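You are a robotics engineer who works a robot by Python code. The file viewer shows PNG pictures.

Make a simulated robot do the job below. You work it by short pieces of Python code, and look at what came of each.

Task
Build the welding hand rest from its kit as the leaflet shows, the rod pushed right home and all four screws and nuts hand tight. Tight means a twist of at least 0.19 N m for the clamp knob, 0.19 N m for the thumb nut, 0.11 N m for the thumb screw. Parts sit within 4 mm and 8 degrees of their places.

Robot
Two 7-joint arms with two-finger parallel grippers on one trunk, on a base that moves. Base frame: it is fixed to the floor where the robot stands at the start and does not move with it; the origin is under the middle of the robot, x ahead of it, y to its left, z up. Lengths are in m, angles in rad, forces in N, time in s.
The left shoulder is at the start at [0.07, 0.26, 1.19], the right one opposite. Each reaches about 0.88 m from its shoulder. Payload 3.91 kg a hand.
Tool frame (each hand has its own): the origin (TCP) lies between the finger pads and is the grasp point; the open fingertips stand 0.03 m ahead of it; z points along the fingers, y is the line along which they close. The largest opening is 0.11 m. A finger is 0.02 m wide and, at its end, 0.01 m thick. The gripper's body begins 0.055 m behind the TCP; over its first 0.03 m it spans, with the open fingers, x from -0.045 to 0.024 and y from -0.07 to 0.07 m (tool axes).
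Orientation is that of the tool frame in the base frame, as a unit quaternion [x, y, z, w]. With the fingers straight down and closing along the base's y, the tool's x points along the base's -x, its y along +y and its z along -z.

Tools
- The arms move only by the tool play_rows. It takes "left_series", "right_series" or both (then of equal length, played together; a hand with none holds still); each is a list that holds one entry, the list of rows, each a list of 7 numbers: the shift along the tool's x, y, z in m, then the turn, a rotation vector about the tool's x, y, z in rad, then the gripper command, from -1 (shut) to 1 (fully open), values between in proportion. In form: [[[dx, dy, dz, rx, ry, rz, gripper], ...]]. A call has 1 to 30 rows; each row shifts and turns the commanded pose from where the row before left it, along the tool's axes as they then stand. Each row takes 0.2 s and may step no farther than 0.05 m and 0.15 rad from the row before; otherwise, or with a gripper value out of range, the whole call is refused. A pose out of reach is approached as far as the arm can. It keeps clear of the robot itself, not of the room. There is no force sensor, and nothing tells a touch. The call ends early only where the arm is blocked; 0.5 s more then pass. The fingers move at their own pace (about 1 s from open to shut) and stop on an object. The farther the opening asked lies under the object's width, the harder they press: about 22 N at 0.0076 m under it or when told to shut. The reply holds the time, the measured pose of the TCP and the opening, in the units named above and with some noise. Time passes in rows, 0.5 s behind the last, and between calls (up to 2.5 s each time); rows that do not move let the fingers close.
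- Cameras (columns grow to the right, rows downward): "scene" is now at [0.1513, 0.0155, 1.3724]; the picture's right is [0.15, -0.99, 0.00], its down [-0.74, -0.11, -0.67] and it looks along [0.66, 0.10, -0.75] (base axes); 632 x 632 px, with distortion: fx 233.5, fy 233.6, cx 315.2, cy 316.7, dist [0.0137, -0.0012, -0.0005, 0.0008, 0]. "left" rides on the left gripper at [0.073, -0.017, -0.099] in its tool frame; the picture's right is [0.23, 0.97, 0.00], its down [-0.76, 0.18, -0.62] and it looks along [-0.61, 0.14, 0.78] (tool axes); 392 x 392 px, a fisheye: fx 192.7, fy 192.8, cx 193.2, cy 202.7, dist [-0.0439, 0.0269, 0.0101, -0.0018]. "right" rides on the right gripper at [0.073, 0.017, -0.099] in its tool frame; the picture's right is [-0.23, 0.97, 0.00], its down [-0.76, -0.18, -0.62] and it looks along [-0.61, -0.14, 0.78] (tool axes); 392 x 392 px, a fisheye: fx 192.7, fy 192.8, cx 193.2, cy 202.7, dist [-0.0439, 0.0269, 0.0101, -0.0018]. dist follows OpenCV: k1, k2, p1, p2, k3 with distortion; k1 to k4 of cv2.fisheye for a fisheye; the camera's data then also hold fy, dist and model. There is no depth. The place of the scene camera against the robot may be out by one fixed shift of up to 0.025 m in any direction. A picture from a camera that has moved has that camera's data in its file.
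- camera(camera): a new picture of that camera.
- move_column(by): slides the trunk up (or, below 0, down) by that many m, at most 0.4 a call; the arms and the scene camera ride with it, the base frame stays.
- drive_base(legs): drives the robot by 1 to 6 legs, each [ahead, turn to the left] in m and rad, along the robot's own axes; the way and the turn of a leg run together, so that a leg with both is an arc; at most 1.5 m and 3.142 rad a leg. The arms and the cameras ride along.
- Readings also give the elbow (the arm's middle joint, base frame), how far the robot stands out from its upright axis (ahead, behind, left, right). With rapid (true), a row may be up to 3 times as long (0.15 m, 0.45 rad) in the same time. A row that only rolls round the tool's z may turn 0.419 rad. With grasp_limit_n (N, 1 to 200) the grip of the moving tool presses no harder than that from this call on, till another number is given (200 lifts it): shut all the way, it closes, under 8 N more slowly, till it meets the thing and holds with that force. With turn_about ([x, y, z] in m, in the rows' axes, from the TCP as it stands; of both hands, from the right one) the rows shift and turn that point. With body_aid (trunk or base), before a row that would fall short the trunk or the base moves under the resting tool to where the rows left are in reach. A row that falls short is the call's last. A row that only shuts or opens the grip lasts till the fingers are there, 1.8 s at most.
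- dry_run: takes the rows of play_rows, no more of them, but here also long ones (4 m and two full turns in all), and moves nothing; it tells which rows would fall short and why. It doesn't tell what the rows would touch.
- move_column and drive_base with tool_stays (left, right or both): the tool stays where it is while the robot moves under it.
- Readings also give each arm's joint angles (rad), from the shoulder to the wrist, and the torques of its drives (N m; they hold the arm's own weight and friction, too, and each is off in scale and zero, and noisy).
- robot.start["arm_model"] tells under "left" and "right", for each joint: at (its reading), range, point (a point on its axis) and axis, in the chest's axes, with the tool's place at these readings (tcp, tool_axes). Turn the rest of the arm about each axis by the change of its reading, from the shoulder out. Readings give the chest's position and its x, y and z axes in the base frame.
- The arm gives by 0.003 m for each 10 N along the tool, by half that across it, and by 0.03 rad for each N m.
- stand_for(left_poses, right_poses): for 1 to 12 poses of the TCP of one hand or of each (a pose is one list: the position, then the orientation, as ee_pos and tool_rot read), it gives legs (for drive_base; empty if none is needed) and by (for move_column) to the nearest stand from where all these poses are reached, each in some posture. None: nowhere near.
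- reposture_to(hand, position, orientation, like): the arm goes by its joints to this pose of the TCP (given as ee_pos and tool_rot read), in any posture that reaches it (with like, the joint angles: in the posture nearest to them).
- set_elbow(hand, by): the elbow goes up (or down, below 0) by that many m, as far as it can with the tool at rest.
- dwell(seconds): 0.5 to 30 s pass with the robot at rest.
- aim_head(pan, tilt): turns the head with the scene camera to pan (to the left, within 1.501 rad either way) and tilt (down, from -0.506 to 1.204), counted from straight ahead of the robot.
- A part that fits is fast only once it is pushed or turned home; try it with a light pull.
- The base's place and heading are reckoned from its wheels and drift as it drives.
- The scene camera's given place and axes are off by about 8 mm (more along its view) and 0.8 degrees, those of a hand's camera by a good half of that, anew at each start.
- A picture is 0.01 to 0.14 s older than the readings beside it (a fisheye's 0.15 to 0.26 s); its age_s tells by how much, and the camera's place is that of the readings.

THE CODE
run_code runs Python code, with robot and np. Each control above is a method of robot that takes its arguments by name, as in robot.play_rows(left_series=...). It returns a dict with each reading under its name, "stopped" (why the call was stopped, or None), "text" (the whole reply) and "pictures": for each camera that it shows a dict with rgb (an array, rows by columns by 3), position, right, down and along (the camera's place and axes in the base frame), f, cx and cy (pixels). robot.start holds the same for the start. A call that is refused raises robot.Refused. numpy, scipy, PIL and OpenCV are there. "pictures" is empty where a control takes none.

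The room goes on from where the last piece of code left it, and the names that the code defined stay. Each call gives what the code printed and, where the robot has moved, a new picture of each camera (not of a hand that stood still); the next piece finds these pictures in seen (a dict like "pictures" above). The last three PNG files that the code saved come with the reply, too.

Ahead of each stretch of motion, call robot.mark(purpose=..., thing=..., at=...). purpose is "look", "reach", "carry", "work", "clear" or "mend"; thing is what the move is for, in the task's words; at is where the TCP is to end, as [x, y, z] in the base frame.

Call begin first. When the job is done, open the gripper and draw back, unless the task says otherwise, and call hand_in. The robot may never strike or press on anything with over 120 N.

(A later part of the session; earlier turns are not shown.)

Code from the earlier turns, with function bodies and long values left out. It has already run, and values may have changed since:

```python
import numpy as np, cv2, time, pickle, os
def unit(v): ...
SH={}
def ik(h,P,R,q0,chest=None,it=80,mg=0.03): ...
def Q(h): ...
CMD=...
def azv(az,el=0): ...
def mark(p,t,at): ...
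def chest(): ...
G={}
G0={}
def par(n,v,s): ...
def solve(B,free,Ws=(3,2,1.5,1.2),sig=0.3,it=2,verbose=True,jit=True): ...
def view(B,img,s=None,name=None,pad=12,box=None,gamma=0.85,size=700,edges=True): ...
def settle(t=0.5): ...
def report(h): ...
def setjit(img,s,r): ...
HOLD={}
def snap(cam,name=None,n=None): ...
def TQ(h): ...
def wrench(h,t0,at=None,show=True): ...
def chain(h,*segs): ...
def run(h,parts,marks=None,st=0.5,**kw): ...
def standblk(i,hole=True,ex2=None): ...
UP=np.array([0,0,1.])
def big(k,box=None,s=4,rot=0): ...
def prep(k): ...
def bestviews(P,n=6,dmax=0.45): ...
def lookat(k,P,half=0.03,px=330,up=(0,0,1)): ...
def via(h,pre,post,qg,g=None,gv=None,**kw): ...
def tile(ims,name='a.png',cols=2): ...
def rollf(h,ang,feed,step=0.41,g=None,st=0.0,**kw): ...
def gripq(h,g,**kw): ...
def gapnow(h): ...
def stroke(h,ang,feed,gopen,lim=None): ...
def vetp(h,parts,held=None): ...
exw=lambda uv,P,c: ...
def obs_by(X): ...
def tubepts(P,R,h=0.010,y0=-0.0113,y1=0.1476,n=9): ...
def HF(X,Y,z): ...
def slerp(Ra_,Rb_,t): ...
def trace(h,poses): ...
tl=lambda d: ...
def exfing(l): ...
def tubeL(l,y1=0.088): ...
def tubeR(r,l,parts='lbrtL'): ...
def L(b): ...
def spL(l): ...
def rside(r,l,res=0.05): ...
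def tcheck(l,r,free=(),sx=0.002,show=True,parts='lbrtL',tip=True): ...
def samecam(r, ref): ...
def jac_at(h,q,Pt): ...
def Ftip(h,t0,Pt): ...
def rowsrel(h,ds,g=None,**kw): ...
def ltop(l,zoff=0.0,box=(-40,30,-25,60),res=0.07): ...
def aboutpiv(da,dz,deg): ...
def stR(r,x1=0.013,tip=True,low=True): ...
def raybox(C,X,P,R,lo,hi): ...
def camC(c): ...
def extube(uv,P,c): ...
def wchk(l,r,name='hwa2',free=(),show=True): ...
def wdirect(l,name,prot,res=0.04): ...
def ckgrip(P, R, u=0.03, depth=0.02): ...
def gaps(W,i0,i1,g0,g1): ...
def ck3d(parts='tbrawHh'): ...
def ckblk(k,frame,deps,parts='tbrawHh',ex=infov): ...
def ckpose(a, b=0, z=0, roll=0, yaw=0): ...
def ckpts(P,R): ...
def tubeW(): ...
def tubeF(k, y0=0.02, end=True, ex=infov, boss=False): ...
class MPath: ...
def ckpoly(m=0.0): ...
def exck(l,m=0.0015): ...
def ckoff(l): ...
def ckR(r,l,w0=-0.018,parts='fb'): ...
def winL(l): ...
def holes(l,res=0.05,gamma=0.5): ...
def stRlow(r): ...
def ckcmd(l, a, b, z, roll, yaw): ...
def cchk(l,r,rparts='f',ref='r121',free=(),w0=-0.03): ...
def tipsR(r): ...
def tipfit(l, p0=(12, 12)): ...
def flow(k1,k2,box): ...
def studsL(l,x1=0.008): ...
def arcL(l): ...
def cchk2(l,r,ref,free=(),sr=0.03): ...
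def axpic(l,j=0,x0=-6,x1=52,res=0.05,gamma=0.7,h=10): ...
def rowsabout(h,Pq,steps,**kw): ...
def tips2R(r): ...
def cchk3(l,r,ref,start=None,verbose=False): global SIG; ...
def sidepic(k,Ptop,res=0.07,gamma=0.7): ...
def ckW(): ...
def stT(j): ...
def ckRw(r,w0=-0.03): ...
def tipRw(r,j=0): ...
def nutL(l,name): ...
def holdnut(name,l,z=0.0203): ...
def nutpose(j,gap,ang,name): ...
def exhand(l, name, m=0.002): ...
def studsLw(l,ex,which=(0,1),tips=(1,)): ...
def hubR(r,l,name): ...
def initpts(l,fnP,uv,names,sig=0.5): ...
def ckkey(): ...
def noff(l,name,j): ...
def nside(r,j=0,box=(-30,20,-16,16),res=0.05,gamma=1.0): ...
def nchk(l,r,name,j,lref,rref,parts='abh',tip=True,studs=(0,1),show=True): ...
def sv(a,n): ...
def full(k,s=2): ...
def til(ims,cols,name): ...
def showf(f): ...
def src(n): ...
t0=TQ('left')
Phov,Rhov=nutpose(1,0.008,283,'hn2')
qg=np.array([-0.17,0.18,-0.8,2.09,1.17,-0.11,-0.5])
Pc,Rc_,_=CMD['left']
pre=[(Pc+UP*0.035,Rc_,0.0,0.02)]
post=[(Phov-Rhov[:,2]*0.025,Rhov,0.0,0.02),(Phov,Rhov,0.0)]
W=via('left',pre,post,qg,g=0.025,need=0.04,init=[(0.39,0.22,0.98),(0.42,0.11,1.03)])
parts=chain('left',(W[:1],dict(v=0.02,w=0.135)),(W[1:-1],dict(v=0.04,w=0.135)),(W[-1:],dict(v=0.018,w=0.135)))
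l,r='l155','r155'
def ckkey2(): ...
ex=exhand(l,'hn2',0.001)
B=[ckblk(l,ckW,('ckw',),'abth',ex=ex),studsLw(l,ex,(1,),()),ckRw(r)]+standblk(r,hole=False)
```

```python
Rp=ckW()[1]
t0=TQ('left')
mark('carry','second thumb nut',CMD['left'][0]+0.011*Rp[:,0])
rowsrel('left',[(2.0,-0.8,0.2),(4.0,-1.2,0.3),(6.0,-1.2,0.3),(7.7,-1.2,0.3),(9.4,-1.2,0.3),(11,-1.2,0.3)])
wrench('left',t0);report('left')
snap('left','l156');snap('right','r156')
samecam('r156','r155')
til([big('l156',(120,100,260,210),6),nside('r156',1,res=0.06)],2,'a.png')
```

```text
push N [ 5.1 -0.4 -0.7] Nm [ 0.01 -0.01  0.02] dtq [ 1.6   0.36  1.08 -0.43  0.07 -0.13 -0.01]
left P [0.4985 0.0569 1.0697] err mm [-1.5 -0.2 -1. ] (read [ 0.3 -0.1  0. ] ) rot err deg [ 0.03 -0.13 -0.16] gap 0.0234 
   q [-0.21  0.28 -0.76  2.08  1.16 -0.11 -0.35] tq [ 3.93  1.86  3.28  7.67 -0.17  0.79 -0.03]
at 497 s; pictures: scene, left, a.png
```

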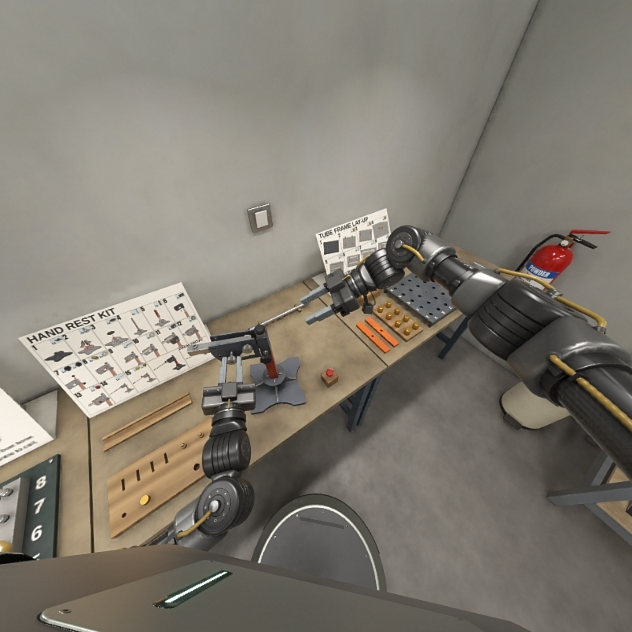

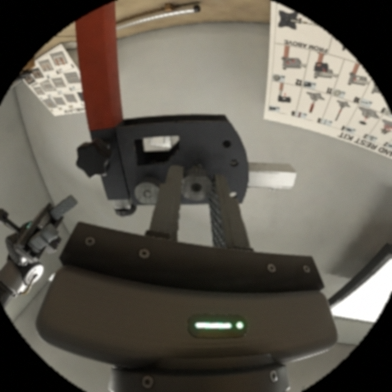

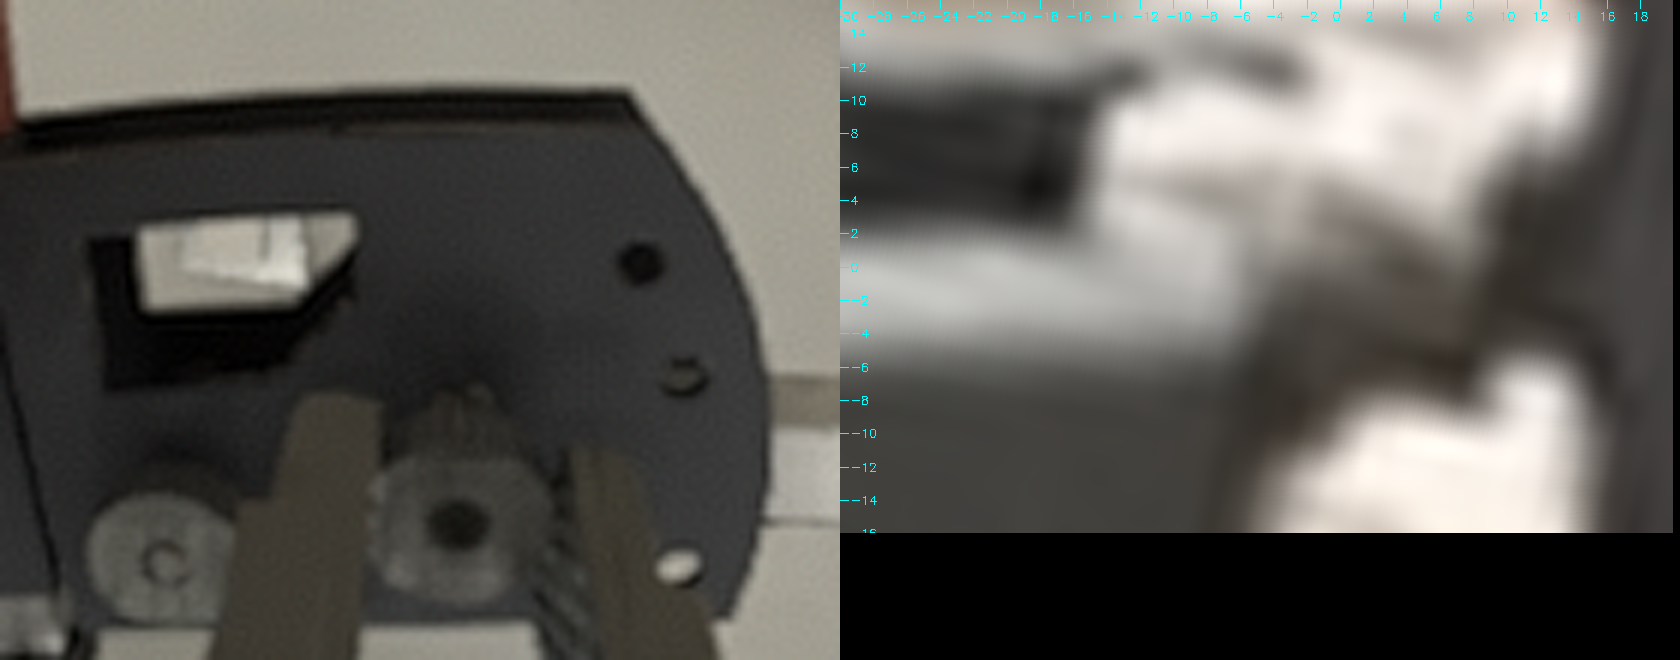

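```python
l,r='l156','r156'
setjit(l,0.0015,0.002); nutL(l,'hn2'); G['j_'+l]=G['j_l155'].copy()
initpts(l,ckkey2,np.array([(679,568),(684,376),(640,263),(166,563)])/6+[119.5,99.5],['ckw','j_'+l])
samecam(r,'r155'); setjit(r,0.002,0.002)
ex=exhand(l,'hn2',0.001)
B=[ckblk(l,ckW,('ckw',),'abth',ex=ex),ckRw(r)]+standblk(r,hole=False)
solve(B,['ckw']); prep(l); prep(r)
o=noff(l,'hn2',1)
tile([view(B+[nutL(l,'hn2')],l,box=(120,100,260,210),size=1000),nside(r,1,res=0.07,box=(-20,20,-22,24)),nside('r155',1,res=0.07,box=(-20,20,-22,24))],cols=3)
```

```text
init res px [-0.7  0.3  0.4 -0.2  0.2 -0.2 -0.   0.1]
ckw        [ 543.79    9.54 1086.88    6.45    1.2    -2.82] +- [0.42 1.22 0.84 3.2  4.72 6.05]
  l156 ck 43/62 0.48
  r156 ck 12/12 0.33 | plate 22/56 0.28 | collar 23/28 0.20
hub end from tip (a,b,z) [ 1.12 -1.16  1.33] tilt b,z [-0.02  0.56] cheek [ 1.9  0.4 -0.2 -3.7  5.4 -1.3] jit [-1.3 -0.2  0.5  0.2 -0.6 -0.2]
at 497 s; pictures: a.png
```

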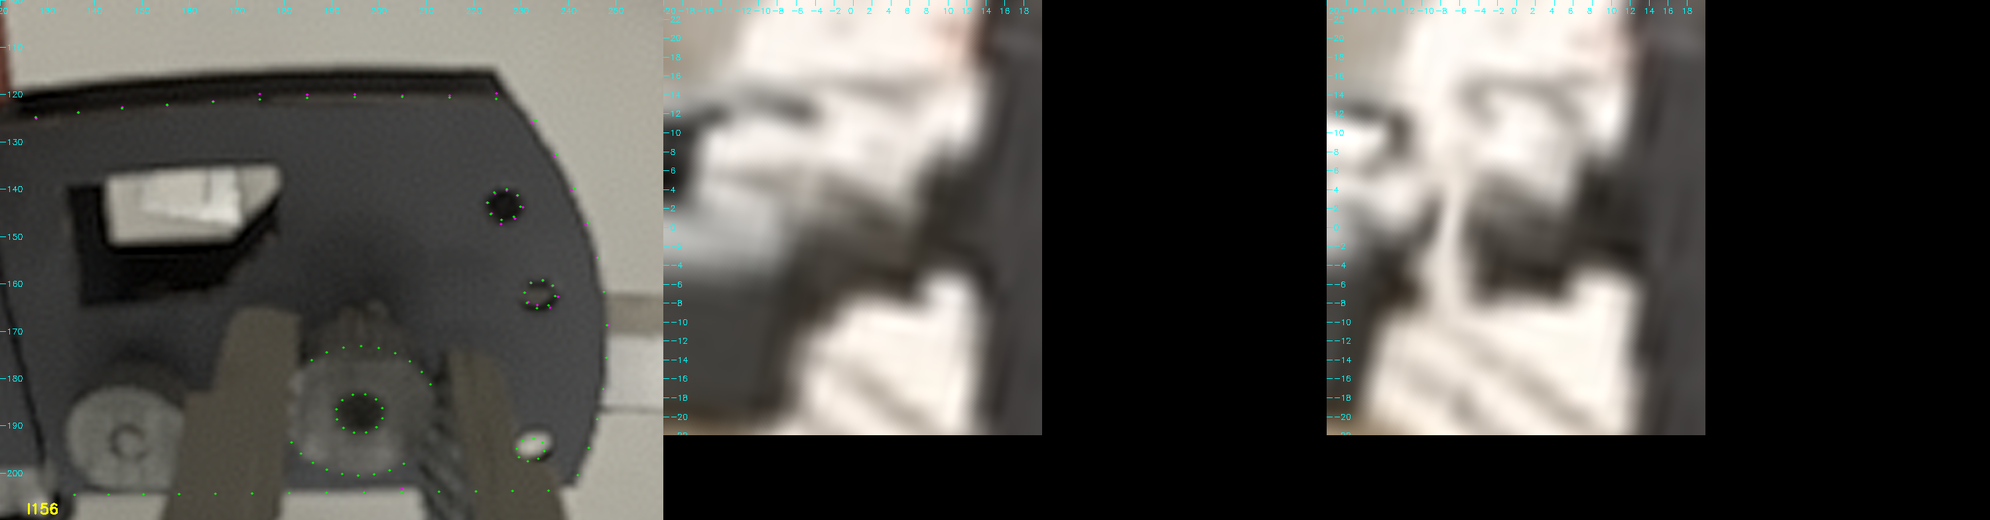

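```python
rowsrel('left',[(-1.5,0.3,0.3),(-1.8,1.1,1.1),(-1.0,1.1,1.1),(0.5,1.1,1.1),(1.5,1.1,1.1)])
wrench('left',t0);report('left')
snap('left','l157');snap('right','r157')
samecam('r157','r155')
til([big('l157',(120,100,260,210),6),nside('r157',1,res=0.07,box=(-20,20,-22,24))],2,'a.png')
```

```text
push N [ 2.6 -1.  -0.1] Nm [-0.03  0.   -0.01] dtq [ 1.03  0.34  0.28 -0.05 -0.2  -0.04  0.03]
left P [0.5026 0.0569 1.0712] err mm [ 0.9 -1.1 -0.6] (read [ 1.7 -1.4 -0.5] ) rot err deg [-0.01  0.04 -0.01] gap 0.0234 
   q [-0.21  0.29 -0.76  2.08  1.16 -0.12 -0.35] tq [ 3.36  1.84  2.48  8.05 -0.44  0.88  0.01]
at 498 s; pictures: scene, left, a.png
```

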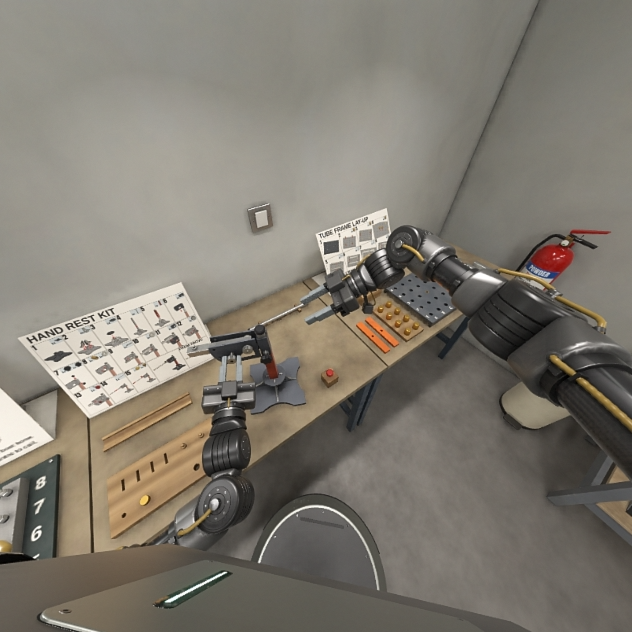

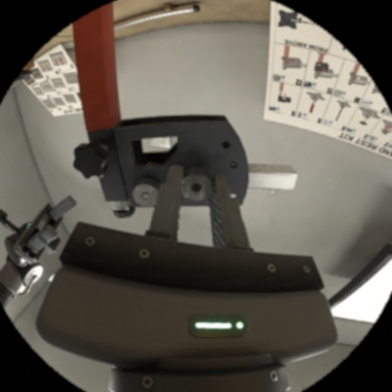

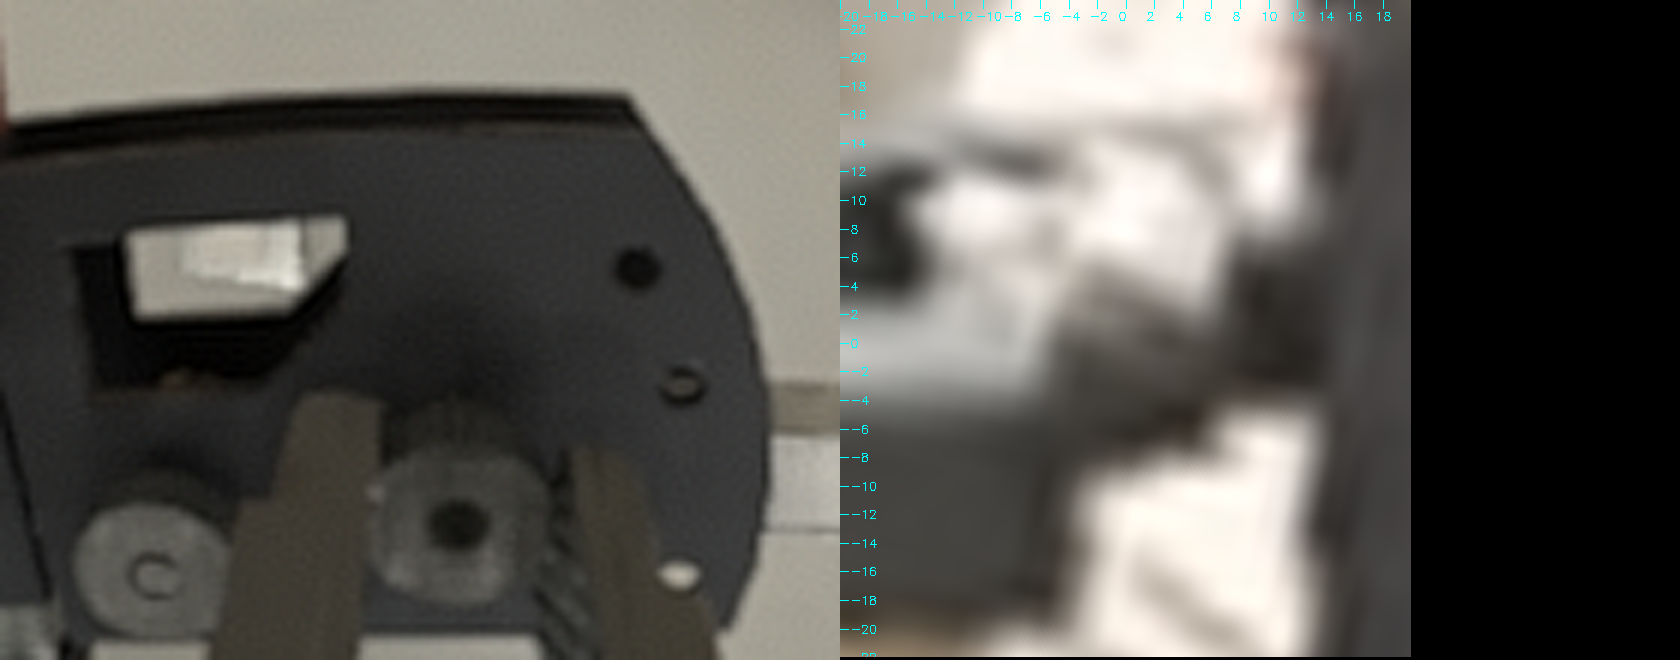

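```python
t1=TQ('left')
mark('carry','second thumb nut',CMD['left'][0]+0.0075*Rp[:,0])
rowsrel('left',[(2,0.1,0),(4,0.2,0),(6,0.2,0),(7.5,0.2,0)])
wrench('left',t1);wrench('left',t0);report('left')
snap('left','l158');snap('right','r158')
samecam('r158','r155')
til([big('l158',(120,100,260,210),6),nside('r158',1,res=0.07,box=(-20,20,-22,24))],2,'a.png')
```

```text
push N [ 5.7 -1.3 -0.1] Nm [0.01 0.   0.03] dtq [ 2.38  0.26  0.95 -0.17 -0.15 -0.03 -0.01]
   push N [ 8.4 -2.4 -0.2] Nm [-0.02  0.01  0.01] dtq [ 3.41  0.6   1.23 -0.22 -0.35 -0.07  0.02]
left P [0.5079 0.0566 1.0704] err mm [-1.2 -0.9 -1.4] (read [-0.7 -1.9 -0.7] ) rot err deg [-0.03  0.1  -0.15] gap 0.0234 
   q [-0.2   0.29 -0.75  2.08  1.15 -0.13 -0.34] tq [ 5.74  2.1   3.43  7.88 -0.59  0.85  0.  ]
at 499 s; pictures: scene, left, a.png
```

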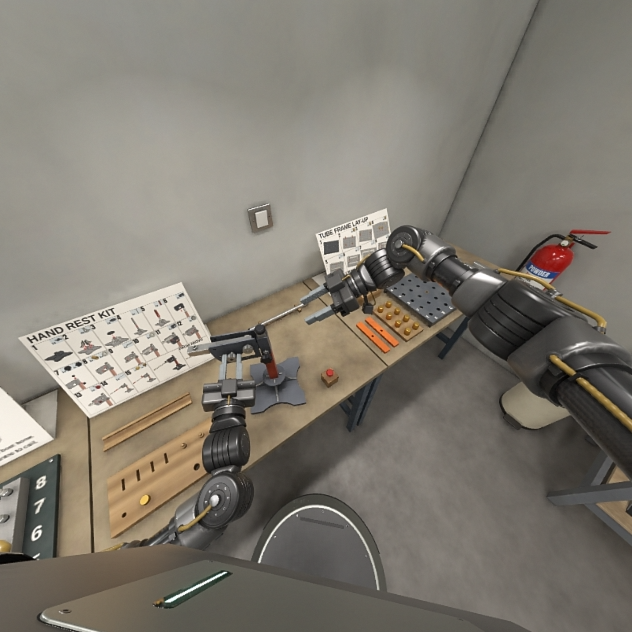

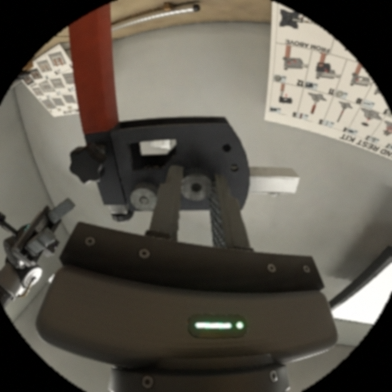

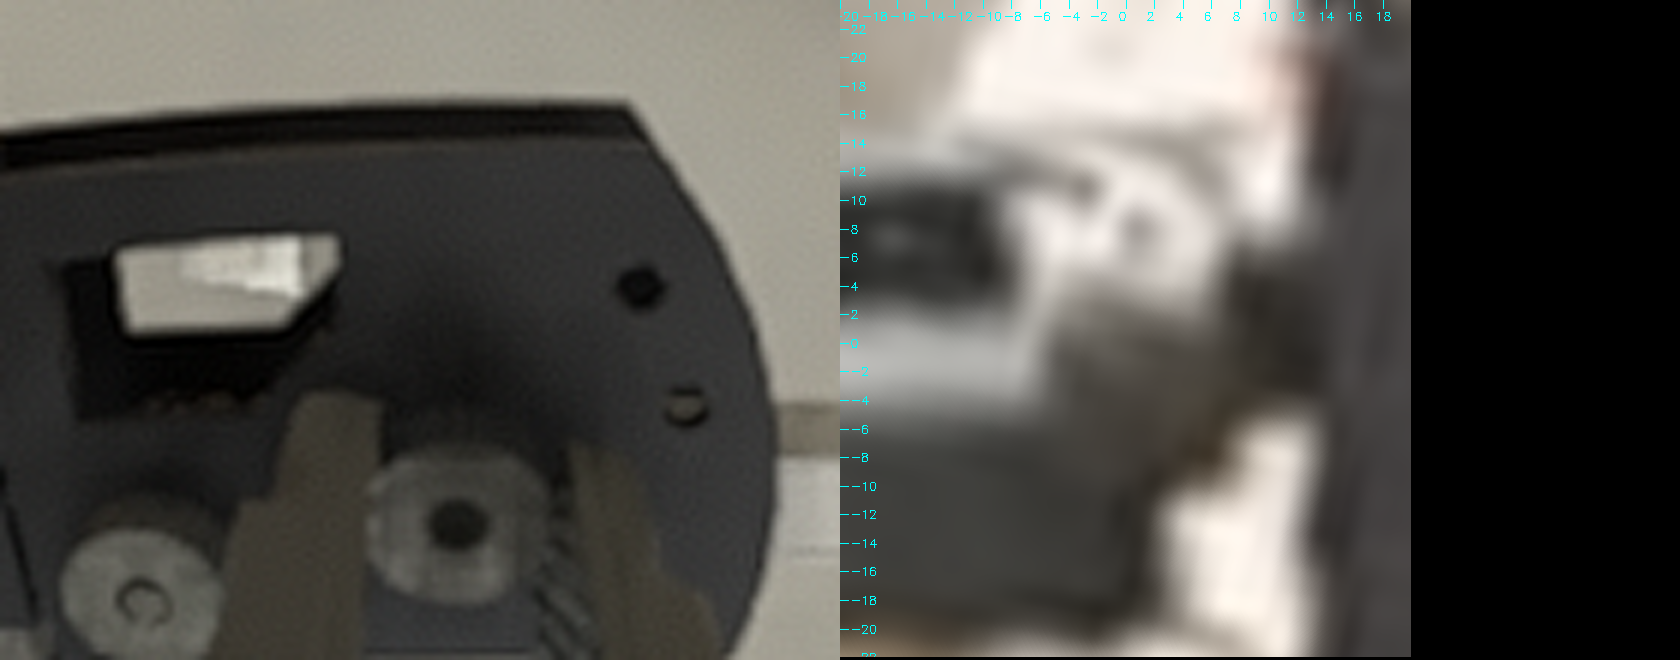

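```python
mark('work','second thumb nut',CMD['left'][0]+0.0025*Rp[:,0])
ok=rollf('left',-2.87,-0.0003)
print(Q('left'),TQ('left'))
if ok: ok=rollf('left',5.2,0.0006)
print(ok,Q('left'),TQ('left'))
ks=['r159'];snap('right','r159')
for i in range(2):
    t=stroke('left',5.2,0.0011,0.033)
    k='r%d'%(160+i);snap('right',k);ks.append(k)
    if t is None or t<-0.15: break
settle();snap('left','l161')
report('left')
for k in ks: samecam(k,'r155')
til([nside(k,1,box=(-20,20,-22,20),res=0.08) for k in ks],3,'a.png')
til([big('l161',(110,100,270,240),5)],1,'b.png')
```

```text
[-0.269  0.199 -0.595  2.079  0.976 -0.101  2.498] [ 1.51  1.23  1.29  8.56 -0.05  0.71  0.17]
True [-0.155  0.319 -0.817  2.072  1.227 -0.15  -2.67 ] [ 6.35  1.42  2.71  8.85 -0.66  1.3  -0.03]
stroke gap 0.0235 0.0235 tq7 -0.06 q7 -2.665 clock 511.6
stroke gap 0.0235 0.0224 tq7 -0.04 q7 -2.676 clock 520.2
left P [0.5124 0.0581 1.0731] err mm [0.8 0.8 1.3] (read [ 0.7 -1.4  0.8] ) rot err deg [ 0.28  0.55 -0.09] gap 0.0224 
   q [-0.16  0.32 -0.81  2.08  1.22 -0.16 -2.68] tq [ 8.17  2.47  4.63 10.93 -0.22  2.19 -0.03]
at 521 s; pictures: scene, left, a.png, b.png
```

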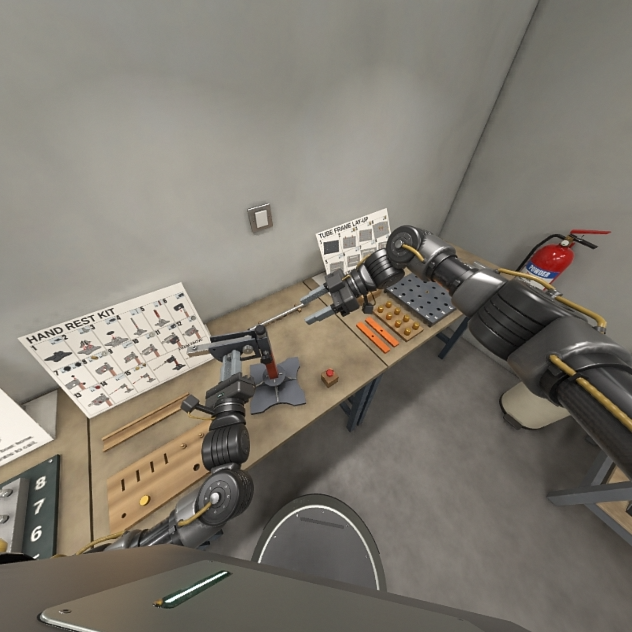

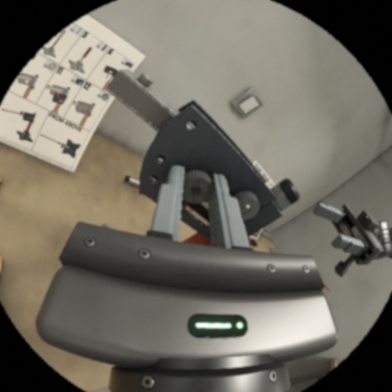

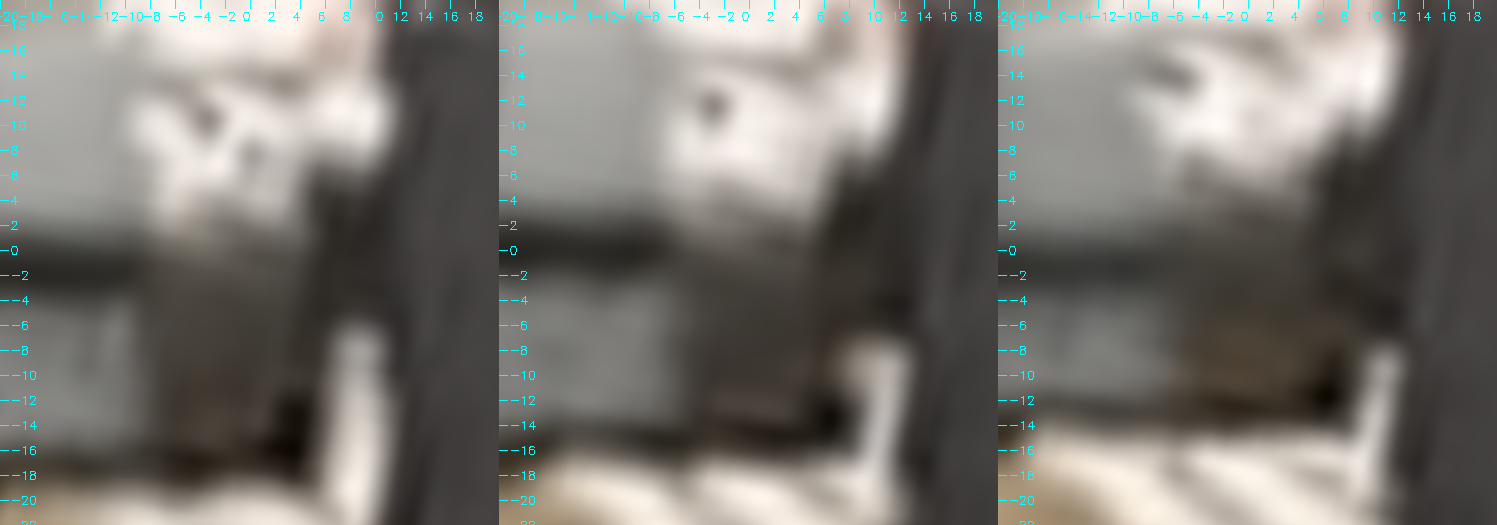

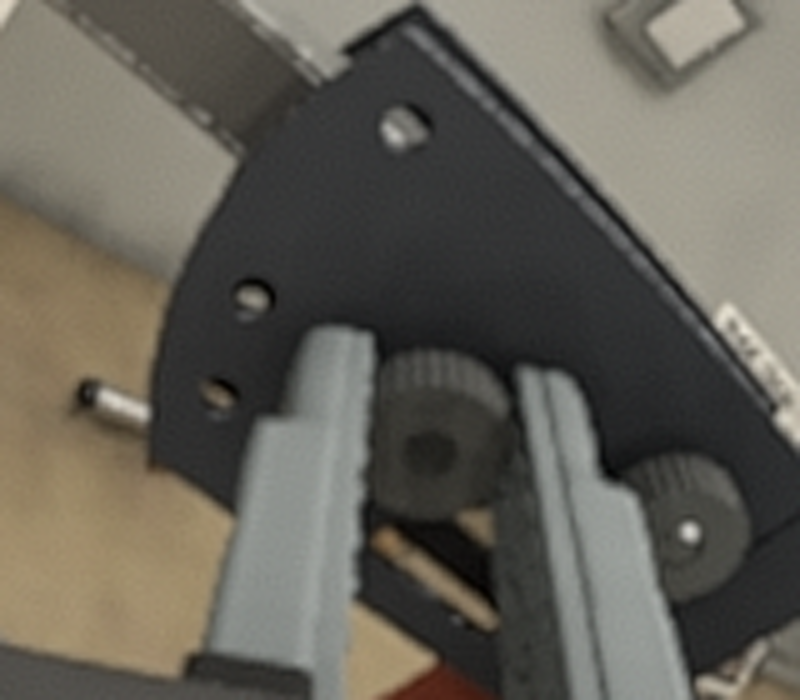

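```python
tl=TQ('left')
gripq('left',0.033); settle()
wrench('left',tl); report('left')
snap('left','l162');snap('right','r162');samecam('r162','r155')
par('hn2f',np.array([0,0,0.0185,0,0,0.]),np.array([0.003,0.003,0.001,0.004,0.004,1e-4])); HOLD['hn2f']=np.eye(3)
til([big('l161',(165,155,230,215),10),big('l162',(165,155,230,215),10),nside('r162',1,box=(-20,20,-22,20),res=0.08)],3,'a.png')
```

```text
push N [-2.  -0.4 -7.7] Nm [ 0.01 -0.08 -0.  ] dtq [-3.69 -0.28 -1.53 -3.06  0.03 -1.36 -0.02]
left P [0.5121 0.0573 1.0741] err mm [0.5 0.  2.2] (read [ 0.4 -1.8  1. ] ) rot err deg [ 0.09  0.08 -0.11] gap 0.0331 
   q [-0.15  0.32 -0.81  2.07  1.22 -0.15 -2.67] tq [ 4.48  2.19  3.1   7.87 -0.19  0.83 -0.05]
at 523 s; pictures: scene, left, a.png
```

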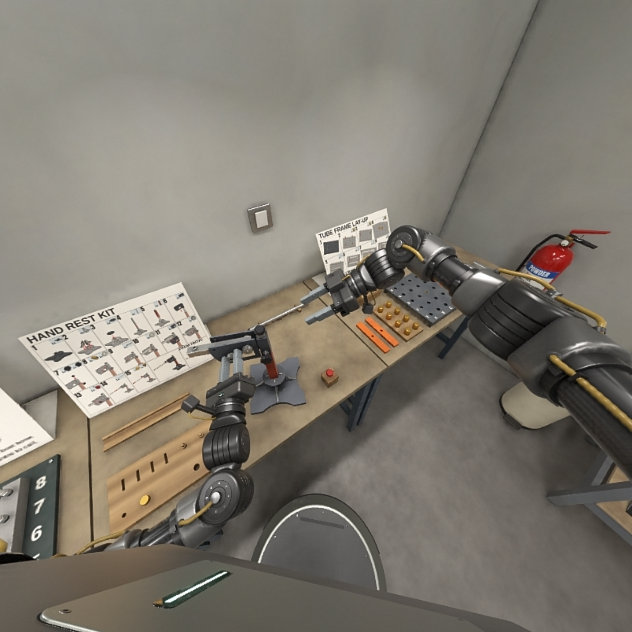

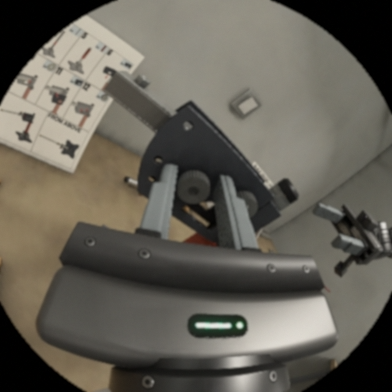

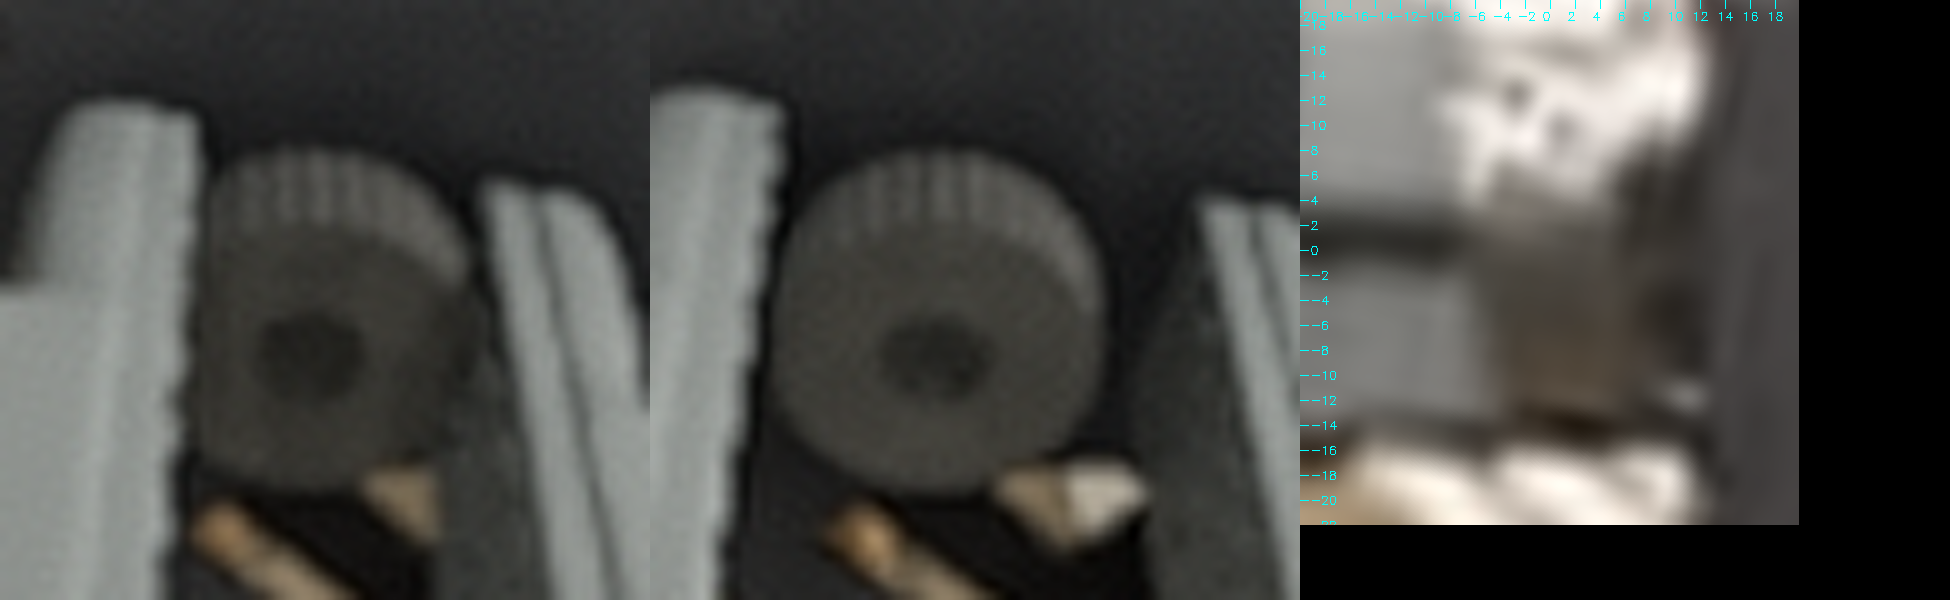

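```python
mark('work','second thumb nut',CMD['left'][0]+0.002*Rp[:,0])
rowsrel('left',[(-0.3,0,-1.7)])
def stroke2(h,ang,feed,gopen,opened=False):
    if not opened: gripq(h,gopen)
    if not rollf(h,-ang,0.0): return None
    gripq(h,0.0); g=gapnow(h)[0]
    ok=rollf(h,ang,feed); t=TQ(h)
    print('stroke gap',g,gapnow(h)[0],'tq',t,'q7',Q(h)[6]); return t[6] if ok else None
ks=[]
for i in range(3):
    t=stroke2('left',5.2,0.0009,0.033,opened=(i==0))
    k='r%d'%(163+i);snap('right',k);ks.append(k);samecam(k,'r155')
    if t is None or t<-0.14: break
settle();snap('left','l165')
report('left')
til([nside(k,1,box=(-20,20,-22,20),res=0.08) for k in ks],3,'a.png')
til([big('l165',(110,100,270,240),5)],1,'b.png')
```

```text
stroke gap 0.0242 0.0242 tq [ 3.66  2.02  1.54  6.56 -0.58  0.26 -0.07] q7 -2.658
stroke gap 0.0232 0.0234 tq [ 4.75  2.03  3.07  8.25 -0.31  0.88 -0.23] q7 -2.649
left P [0.5155 0.0565 1.0719] err mm [ 2.4 -0.7  1.8] (read [ 2.7 -1.8  1.1] ) rot err deg [-0.29  0.06  0.06] gap 0.0234 
   q [-0.14  0.32 -0.82  2.06  1.22 -0.16 -2.65] tq [ 4.17  1.68  2.06  7.7  -0.57  0.71 -0.2 ]
at 539 s; pictures: scene, left, a.png, b.png
```

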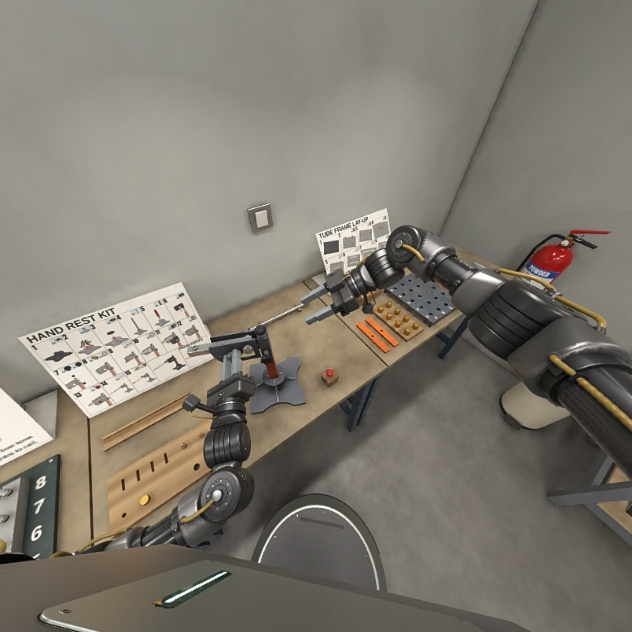

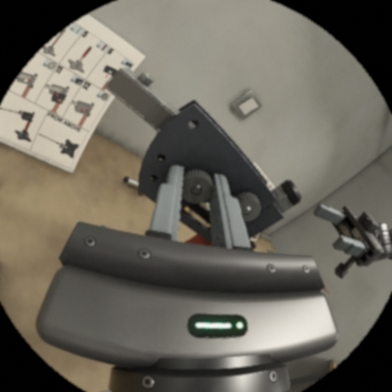

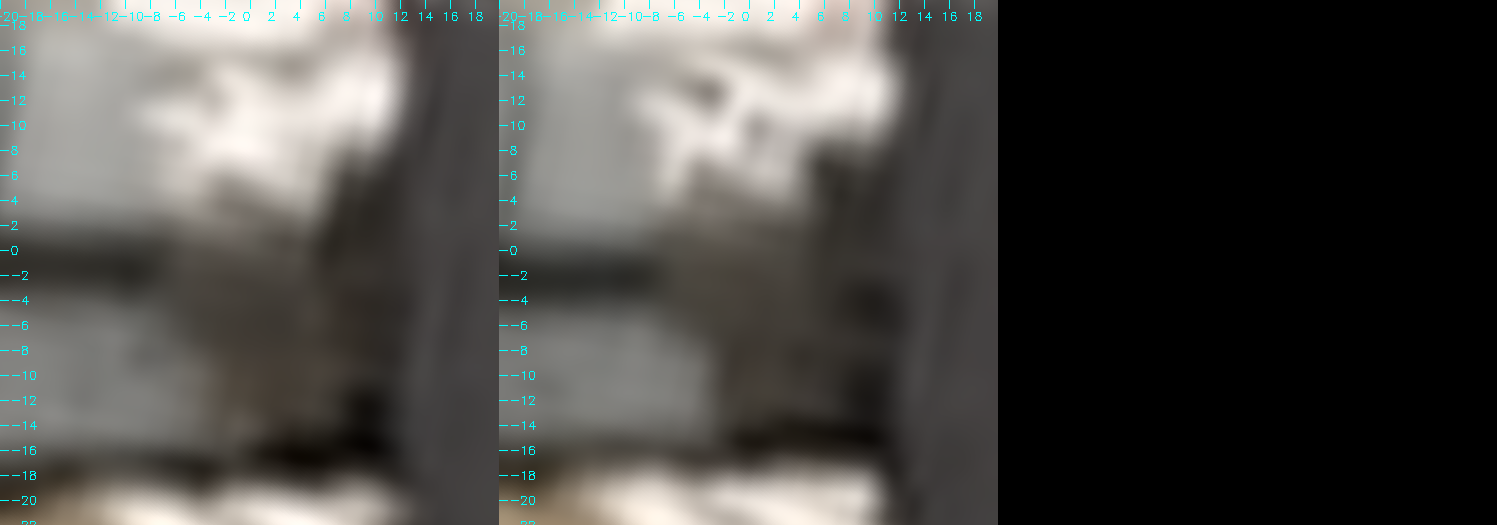

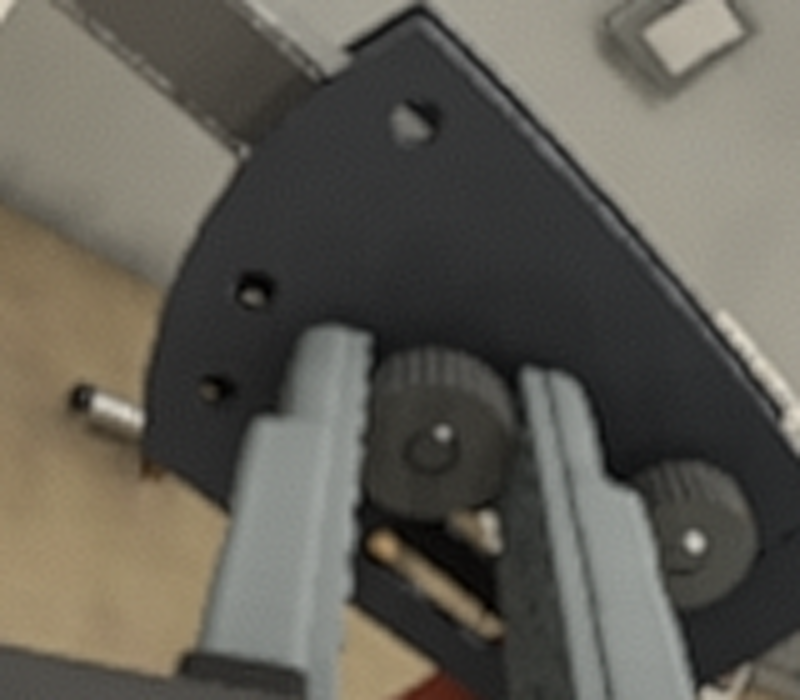

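```python
mark('work','second thumb nut',CMD['left'][0]-0.0025*Rp[:,0])
gripq('left',0.033)
rowsrel('left',[(-2.5,0,-0.5)])
z0=[TQ('left')[6]]
rollf('left',-2.05,0.0)
z0.append(TQ('left')[6])
gripq('left',0.0);print('zero',z0,TQ('left')[6],gapnow('left'))
for i in range(4):
    rollf('left',0.4,0.0,step=0.2)
    print(i,Q('left')[6],TQ('left'),gapnow('left')[0])
snap('left','l166');snap('right','r166');samecam('r166','r155')
til([big('l166',(110,100,270,240),5),nside('r166',1,box=(-20,20,-22,20),res=0.07)],2,'b.png')
```

```text
zero [np.float64(-0.03), np.float64(-0.06)] -0.03 [0.0237]
0 -1.009 [ 3.49  1.23  1.51  7.91 -0.67  0.57 -0.27] 0.023
1 -1.412 [ 2.65  2.    1.93  6.58 -0.45  0.44 -0.05] 0.0235
2 -1.805 [ 2.83  2.42  1.65  6.23 -0.25  0.32 -0.28] 0.0231
3 -2.208 [ 2.9   2.27  2.62  6.09  0.08  0.27 -0.11] 0.0236
at 546 s; pictures: scene, left, b.png
```

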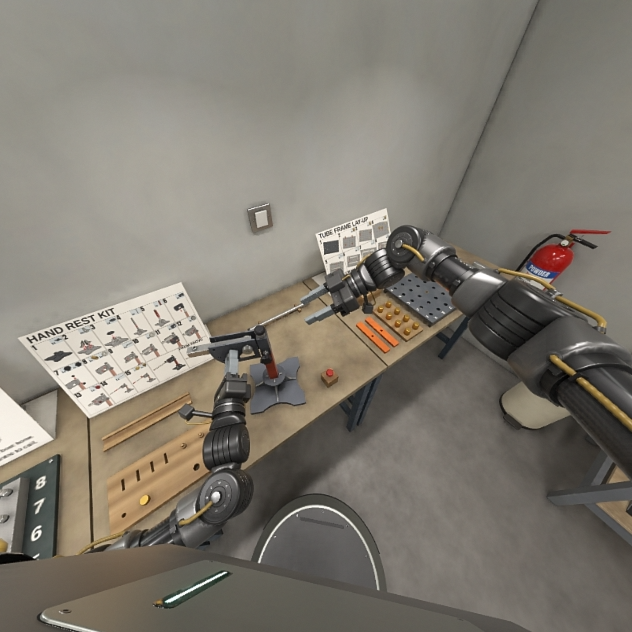

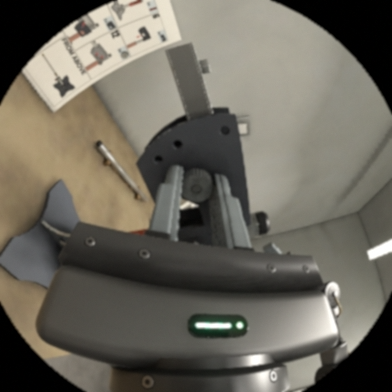

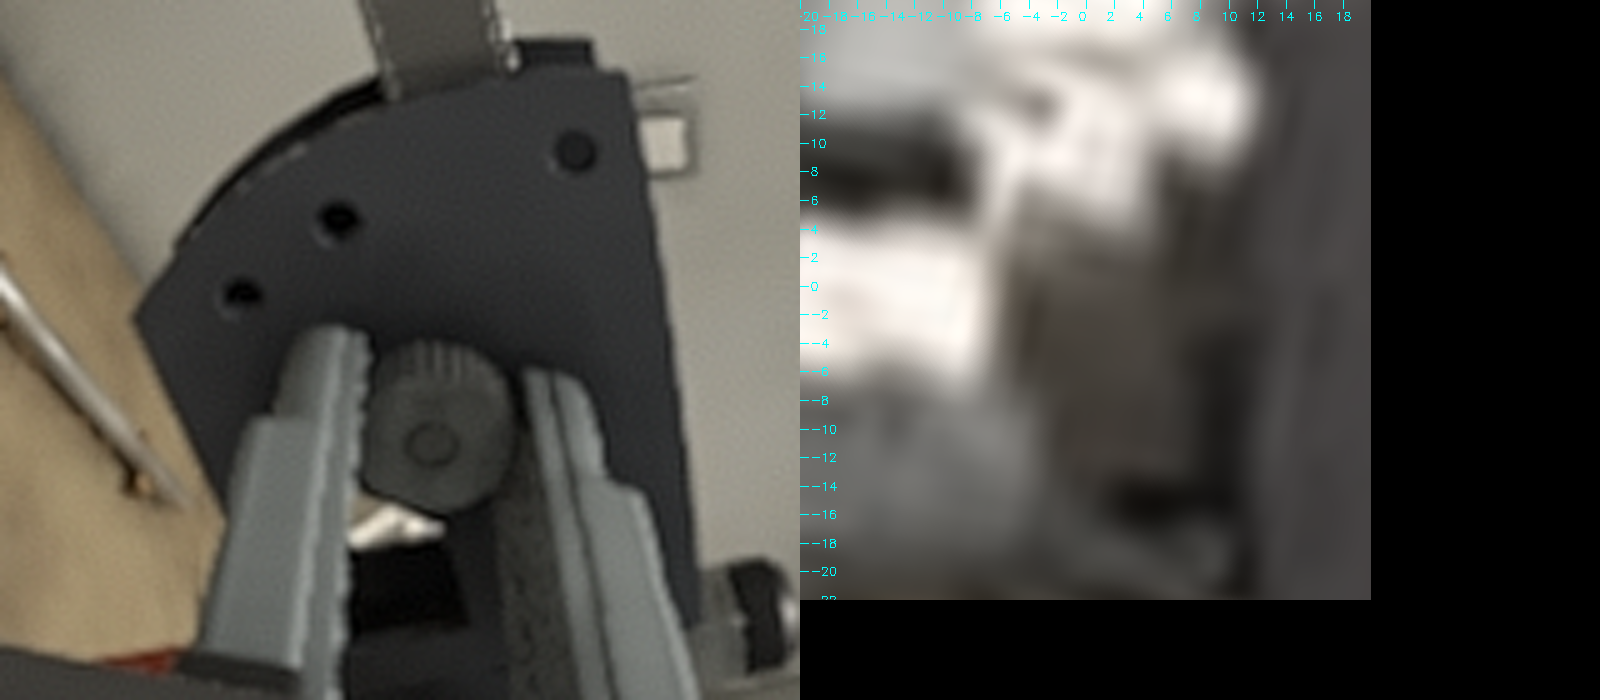

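```python
Ppin=np.array([0.515,-0.215,0.865])
bv=bestviews(Ppin,12,0.6); print(bv)
```

```text
[(np.float64(0.12061119975869185), 'r43', array([317.7499,  62.9848])), (np.float64(0.22117645573971856), 'l23', array([ 14.049 , 162.7845])), (np.float64(0.2275389079885499), 'l21', array([ 19.6031, 158.8803])), (np.float64(0.23076182149418728), 'l20', array([ 19.7187, 158.0765])), (np.float64(0.26986834987296443), 'l13', array([322.5   , 248.0151])), (np.float64(0.2708904813659704), 'l12', array([322.2331, 248.1825])), (np.float64(0.2711428734722263), 'l11', array([321.8718, 247.3739])), (np.float64(0.27615187516368067), 'l9', array([321.2002, 242.5437])), (np.float64(0.27652755955119585), 'l10', array([320.0619, 243.3017])), (np.float64(0.2893658102403472), 'r1', array([194.0627,  61.6078])), (np.float64(0.2896093107452994), 'r12', array([193.8965,  61.8281])), (np.float64(0.28965332085169004), 'r8', array([193.5157,  62.4732]))]
at 546 s; pictures: none, as the robot has not moved
```

```python
ks=['r43','l23','l13','l9','r1','r2','l61','l65','l68','l74','l97','l139']
ims=[]
for k in ks:
    try: ims.append(lookat(k,Ppin-UP*0.008,0.035,400))
    except Exception as e: print(k,e)
til(ims,4,'a.png')
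print([k for k in SH if k[0]=='l'][:3],len(SH))
print([n for n in G if not n.startswith('j_')])
```

```text
['l0', 'l1', 'l2'] 292
['cal_left', 'cal_right', 'cal_scene', 'E0', 'p_nutA', 'p_nutB', 'p_washA', 'p_washB', 'p_ckH', 'p_slN', 'p_slL', 'p_slR', 'p_slF', 'p_pinT', 'p_leafBR', 'p_leafBL', 'fing', 'base', 'baseS', 'slot', 'sock', 'disc', 'discS', 'nutR', 'washR', 'nutA', 'nutB', 'washA', 'washB', 'gusS', 'zboard', 'g0', 'g1', 'g2', 'g3', 'hg3', 'hg2', 'hg1', 'hg0', 'hd', 'zb', 'post', 'postS', 'slv', 'slvS', 'E2', 'col', 'hp', 'postW', 'hs', 'stp', 'E3', 'ckS', 'ckH', 'ckW', 'ckP', 'ck', 'hdS', 'stS', 'knN', 'head', 'hh', 'E4', 'hdI', 'hdB', 'cap', 'capS', 'plug', 'plugS', 'tscr', 'tscrS', 'knobS', 'knob', 'hw', 'hc', 'capP', 'postI', 'hk', 'knobL', 'knH', 'hpT', 'sp', 'spS', 'at', 'atS', 'pO', 'pW', 'pH', 'st0', 'st1', 'hsp', 'hwa', 'waS', 'pT', 'hat', 'atB', 'stB', 'hwa2', 'cO', 'cW', 'cH', 'cP', 'hck', 'tb', 'cT', 'stL', 'ckw', 'nuS', 'hn1', 'hn2', 'hn2f']
at 546 s; pictures: a.png
```

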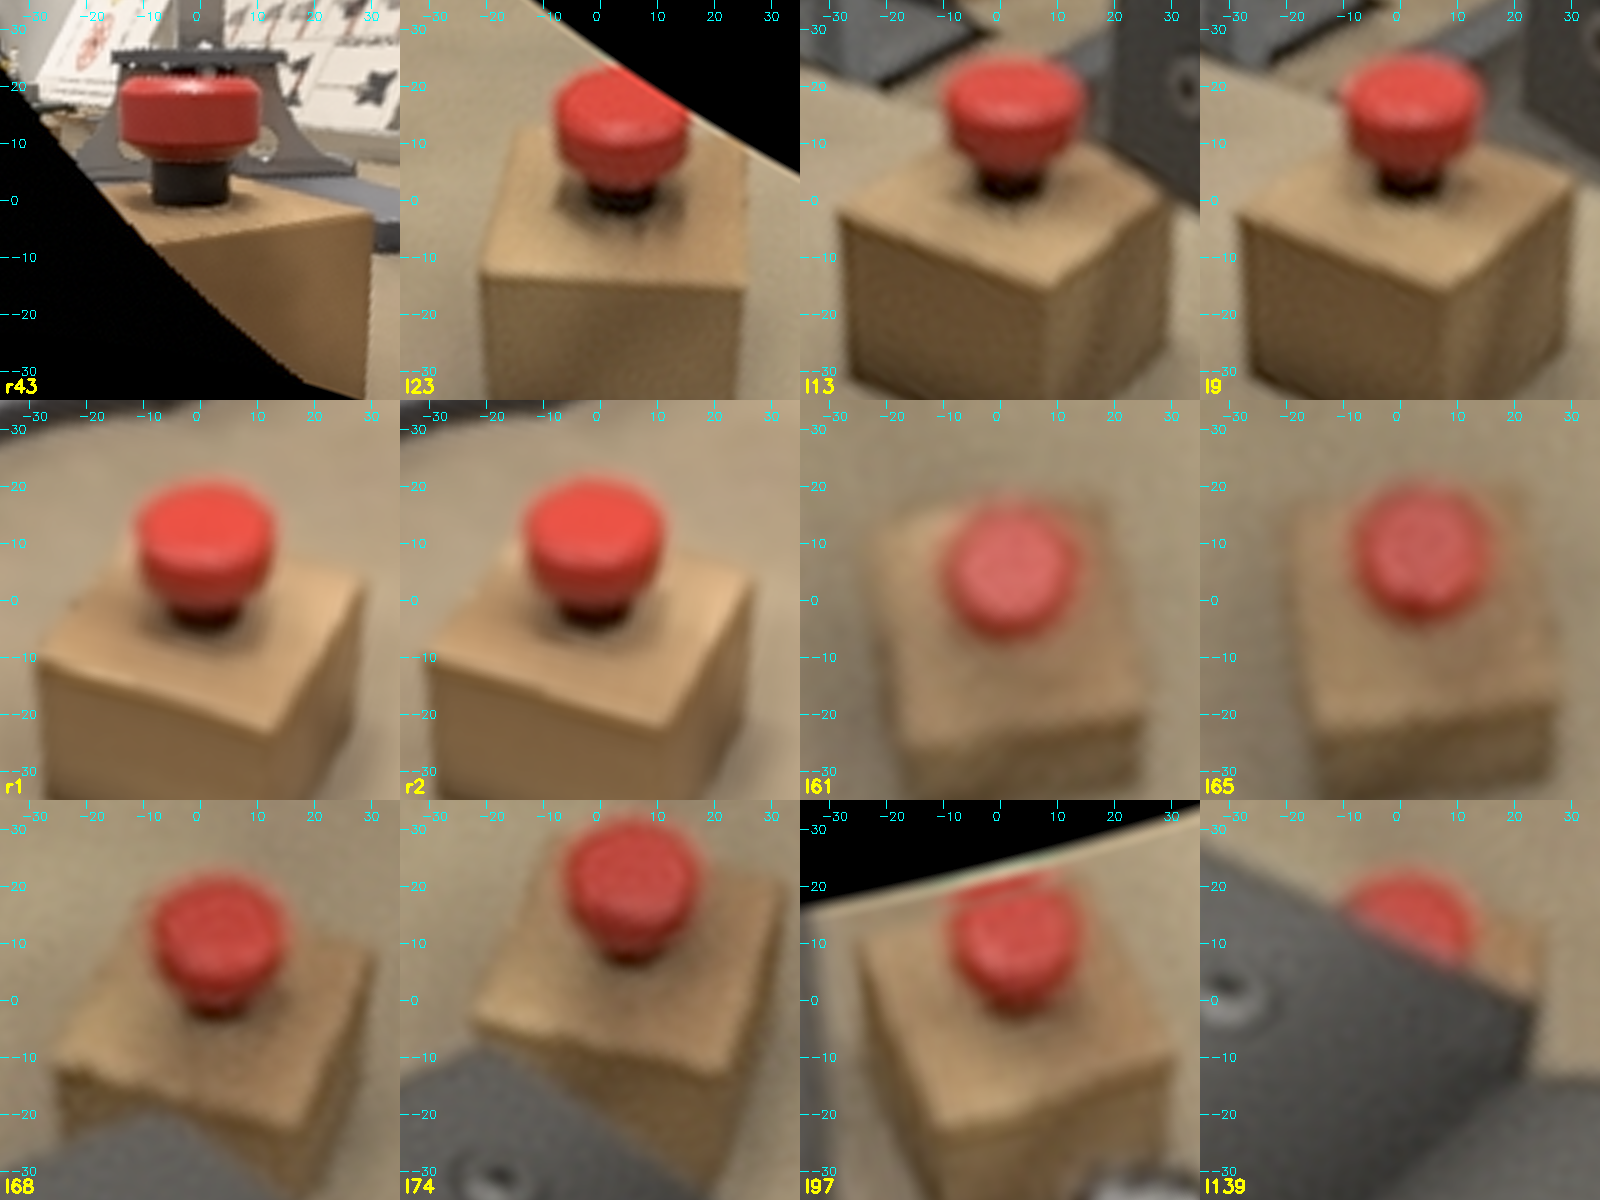

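```python
BL=np.array([0.62,0.558,0.82]);BR=np.array([0.734,0.152,0.82])
ex_=unit(BR-BL); nb=azv(17.25) if np.ndim(azv(17.25)) else None
eup=unit(UP*np.cos(np.radians(28))+np.array(azv(16.0))*np.sin(np.radians(28)))
for s in (0.04,0.11,0.18,0.3,0.38):
    Pq=BL+ex_*s+eup*0.05
    print(s,[(round(float(d),3),k) for d,k,uv in bestviews(Pq,6,0.6)])
```

```text
0.04 [(0.188, 'l30'), (0.195, 'l29'), (0.423, 'l93'), (0.433, 'l96'), (0.454, 'l0')]
0.11 [(0.199, 'l118'), (0.218, 'l29'), (0.355, 'l95'), (0.357, 'l94'), (0.36, 'l93'), (0.372, 'l80')]
0.18 [(0.185, 'l120'), (0.185, 'l119'), (0.199, 'l118'), (0.291, 'l95'), (0.293, 'l94'), (0.332, 'l80')]
0.3 [(0.31, 'l78'), (0.348, 'l86'), (0.356, 'l85'), (0.426, 'l165'), (0.429, 'l161'), (0.43, 'l162')]
0.38 [(0.145, 'l95'), (0.146, 'l94'), (0.168, 'l93'), (0.178, 'l96'), (0.373, 'r42'), (0.373, 'r41')]
at 546 s; pictures: none, as the robot has not moved
```

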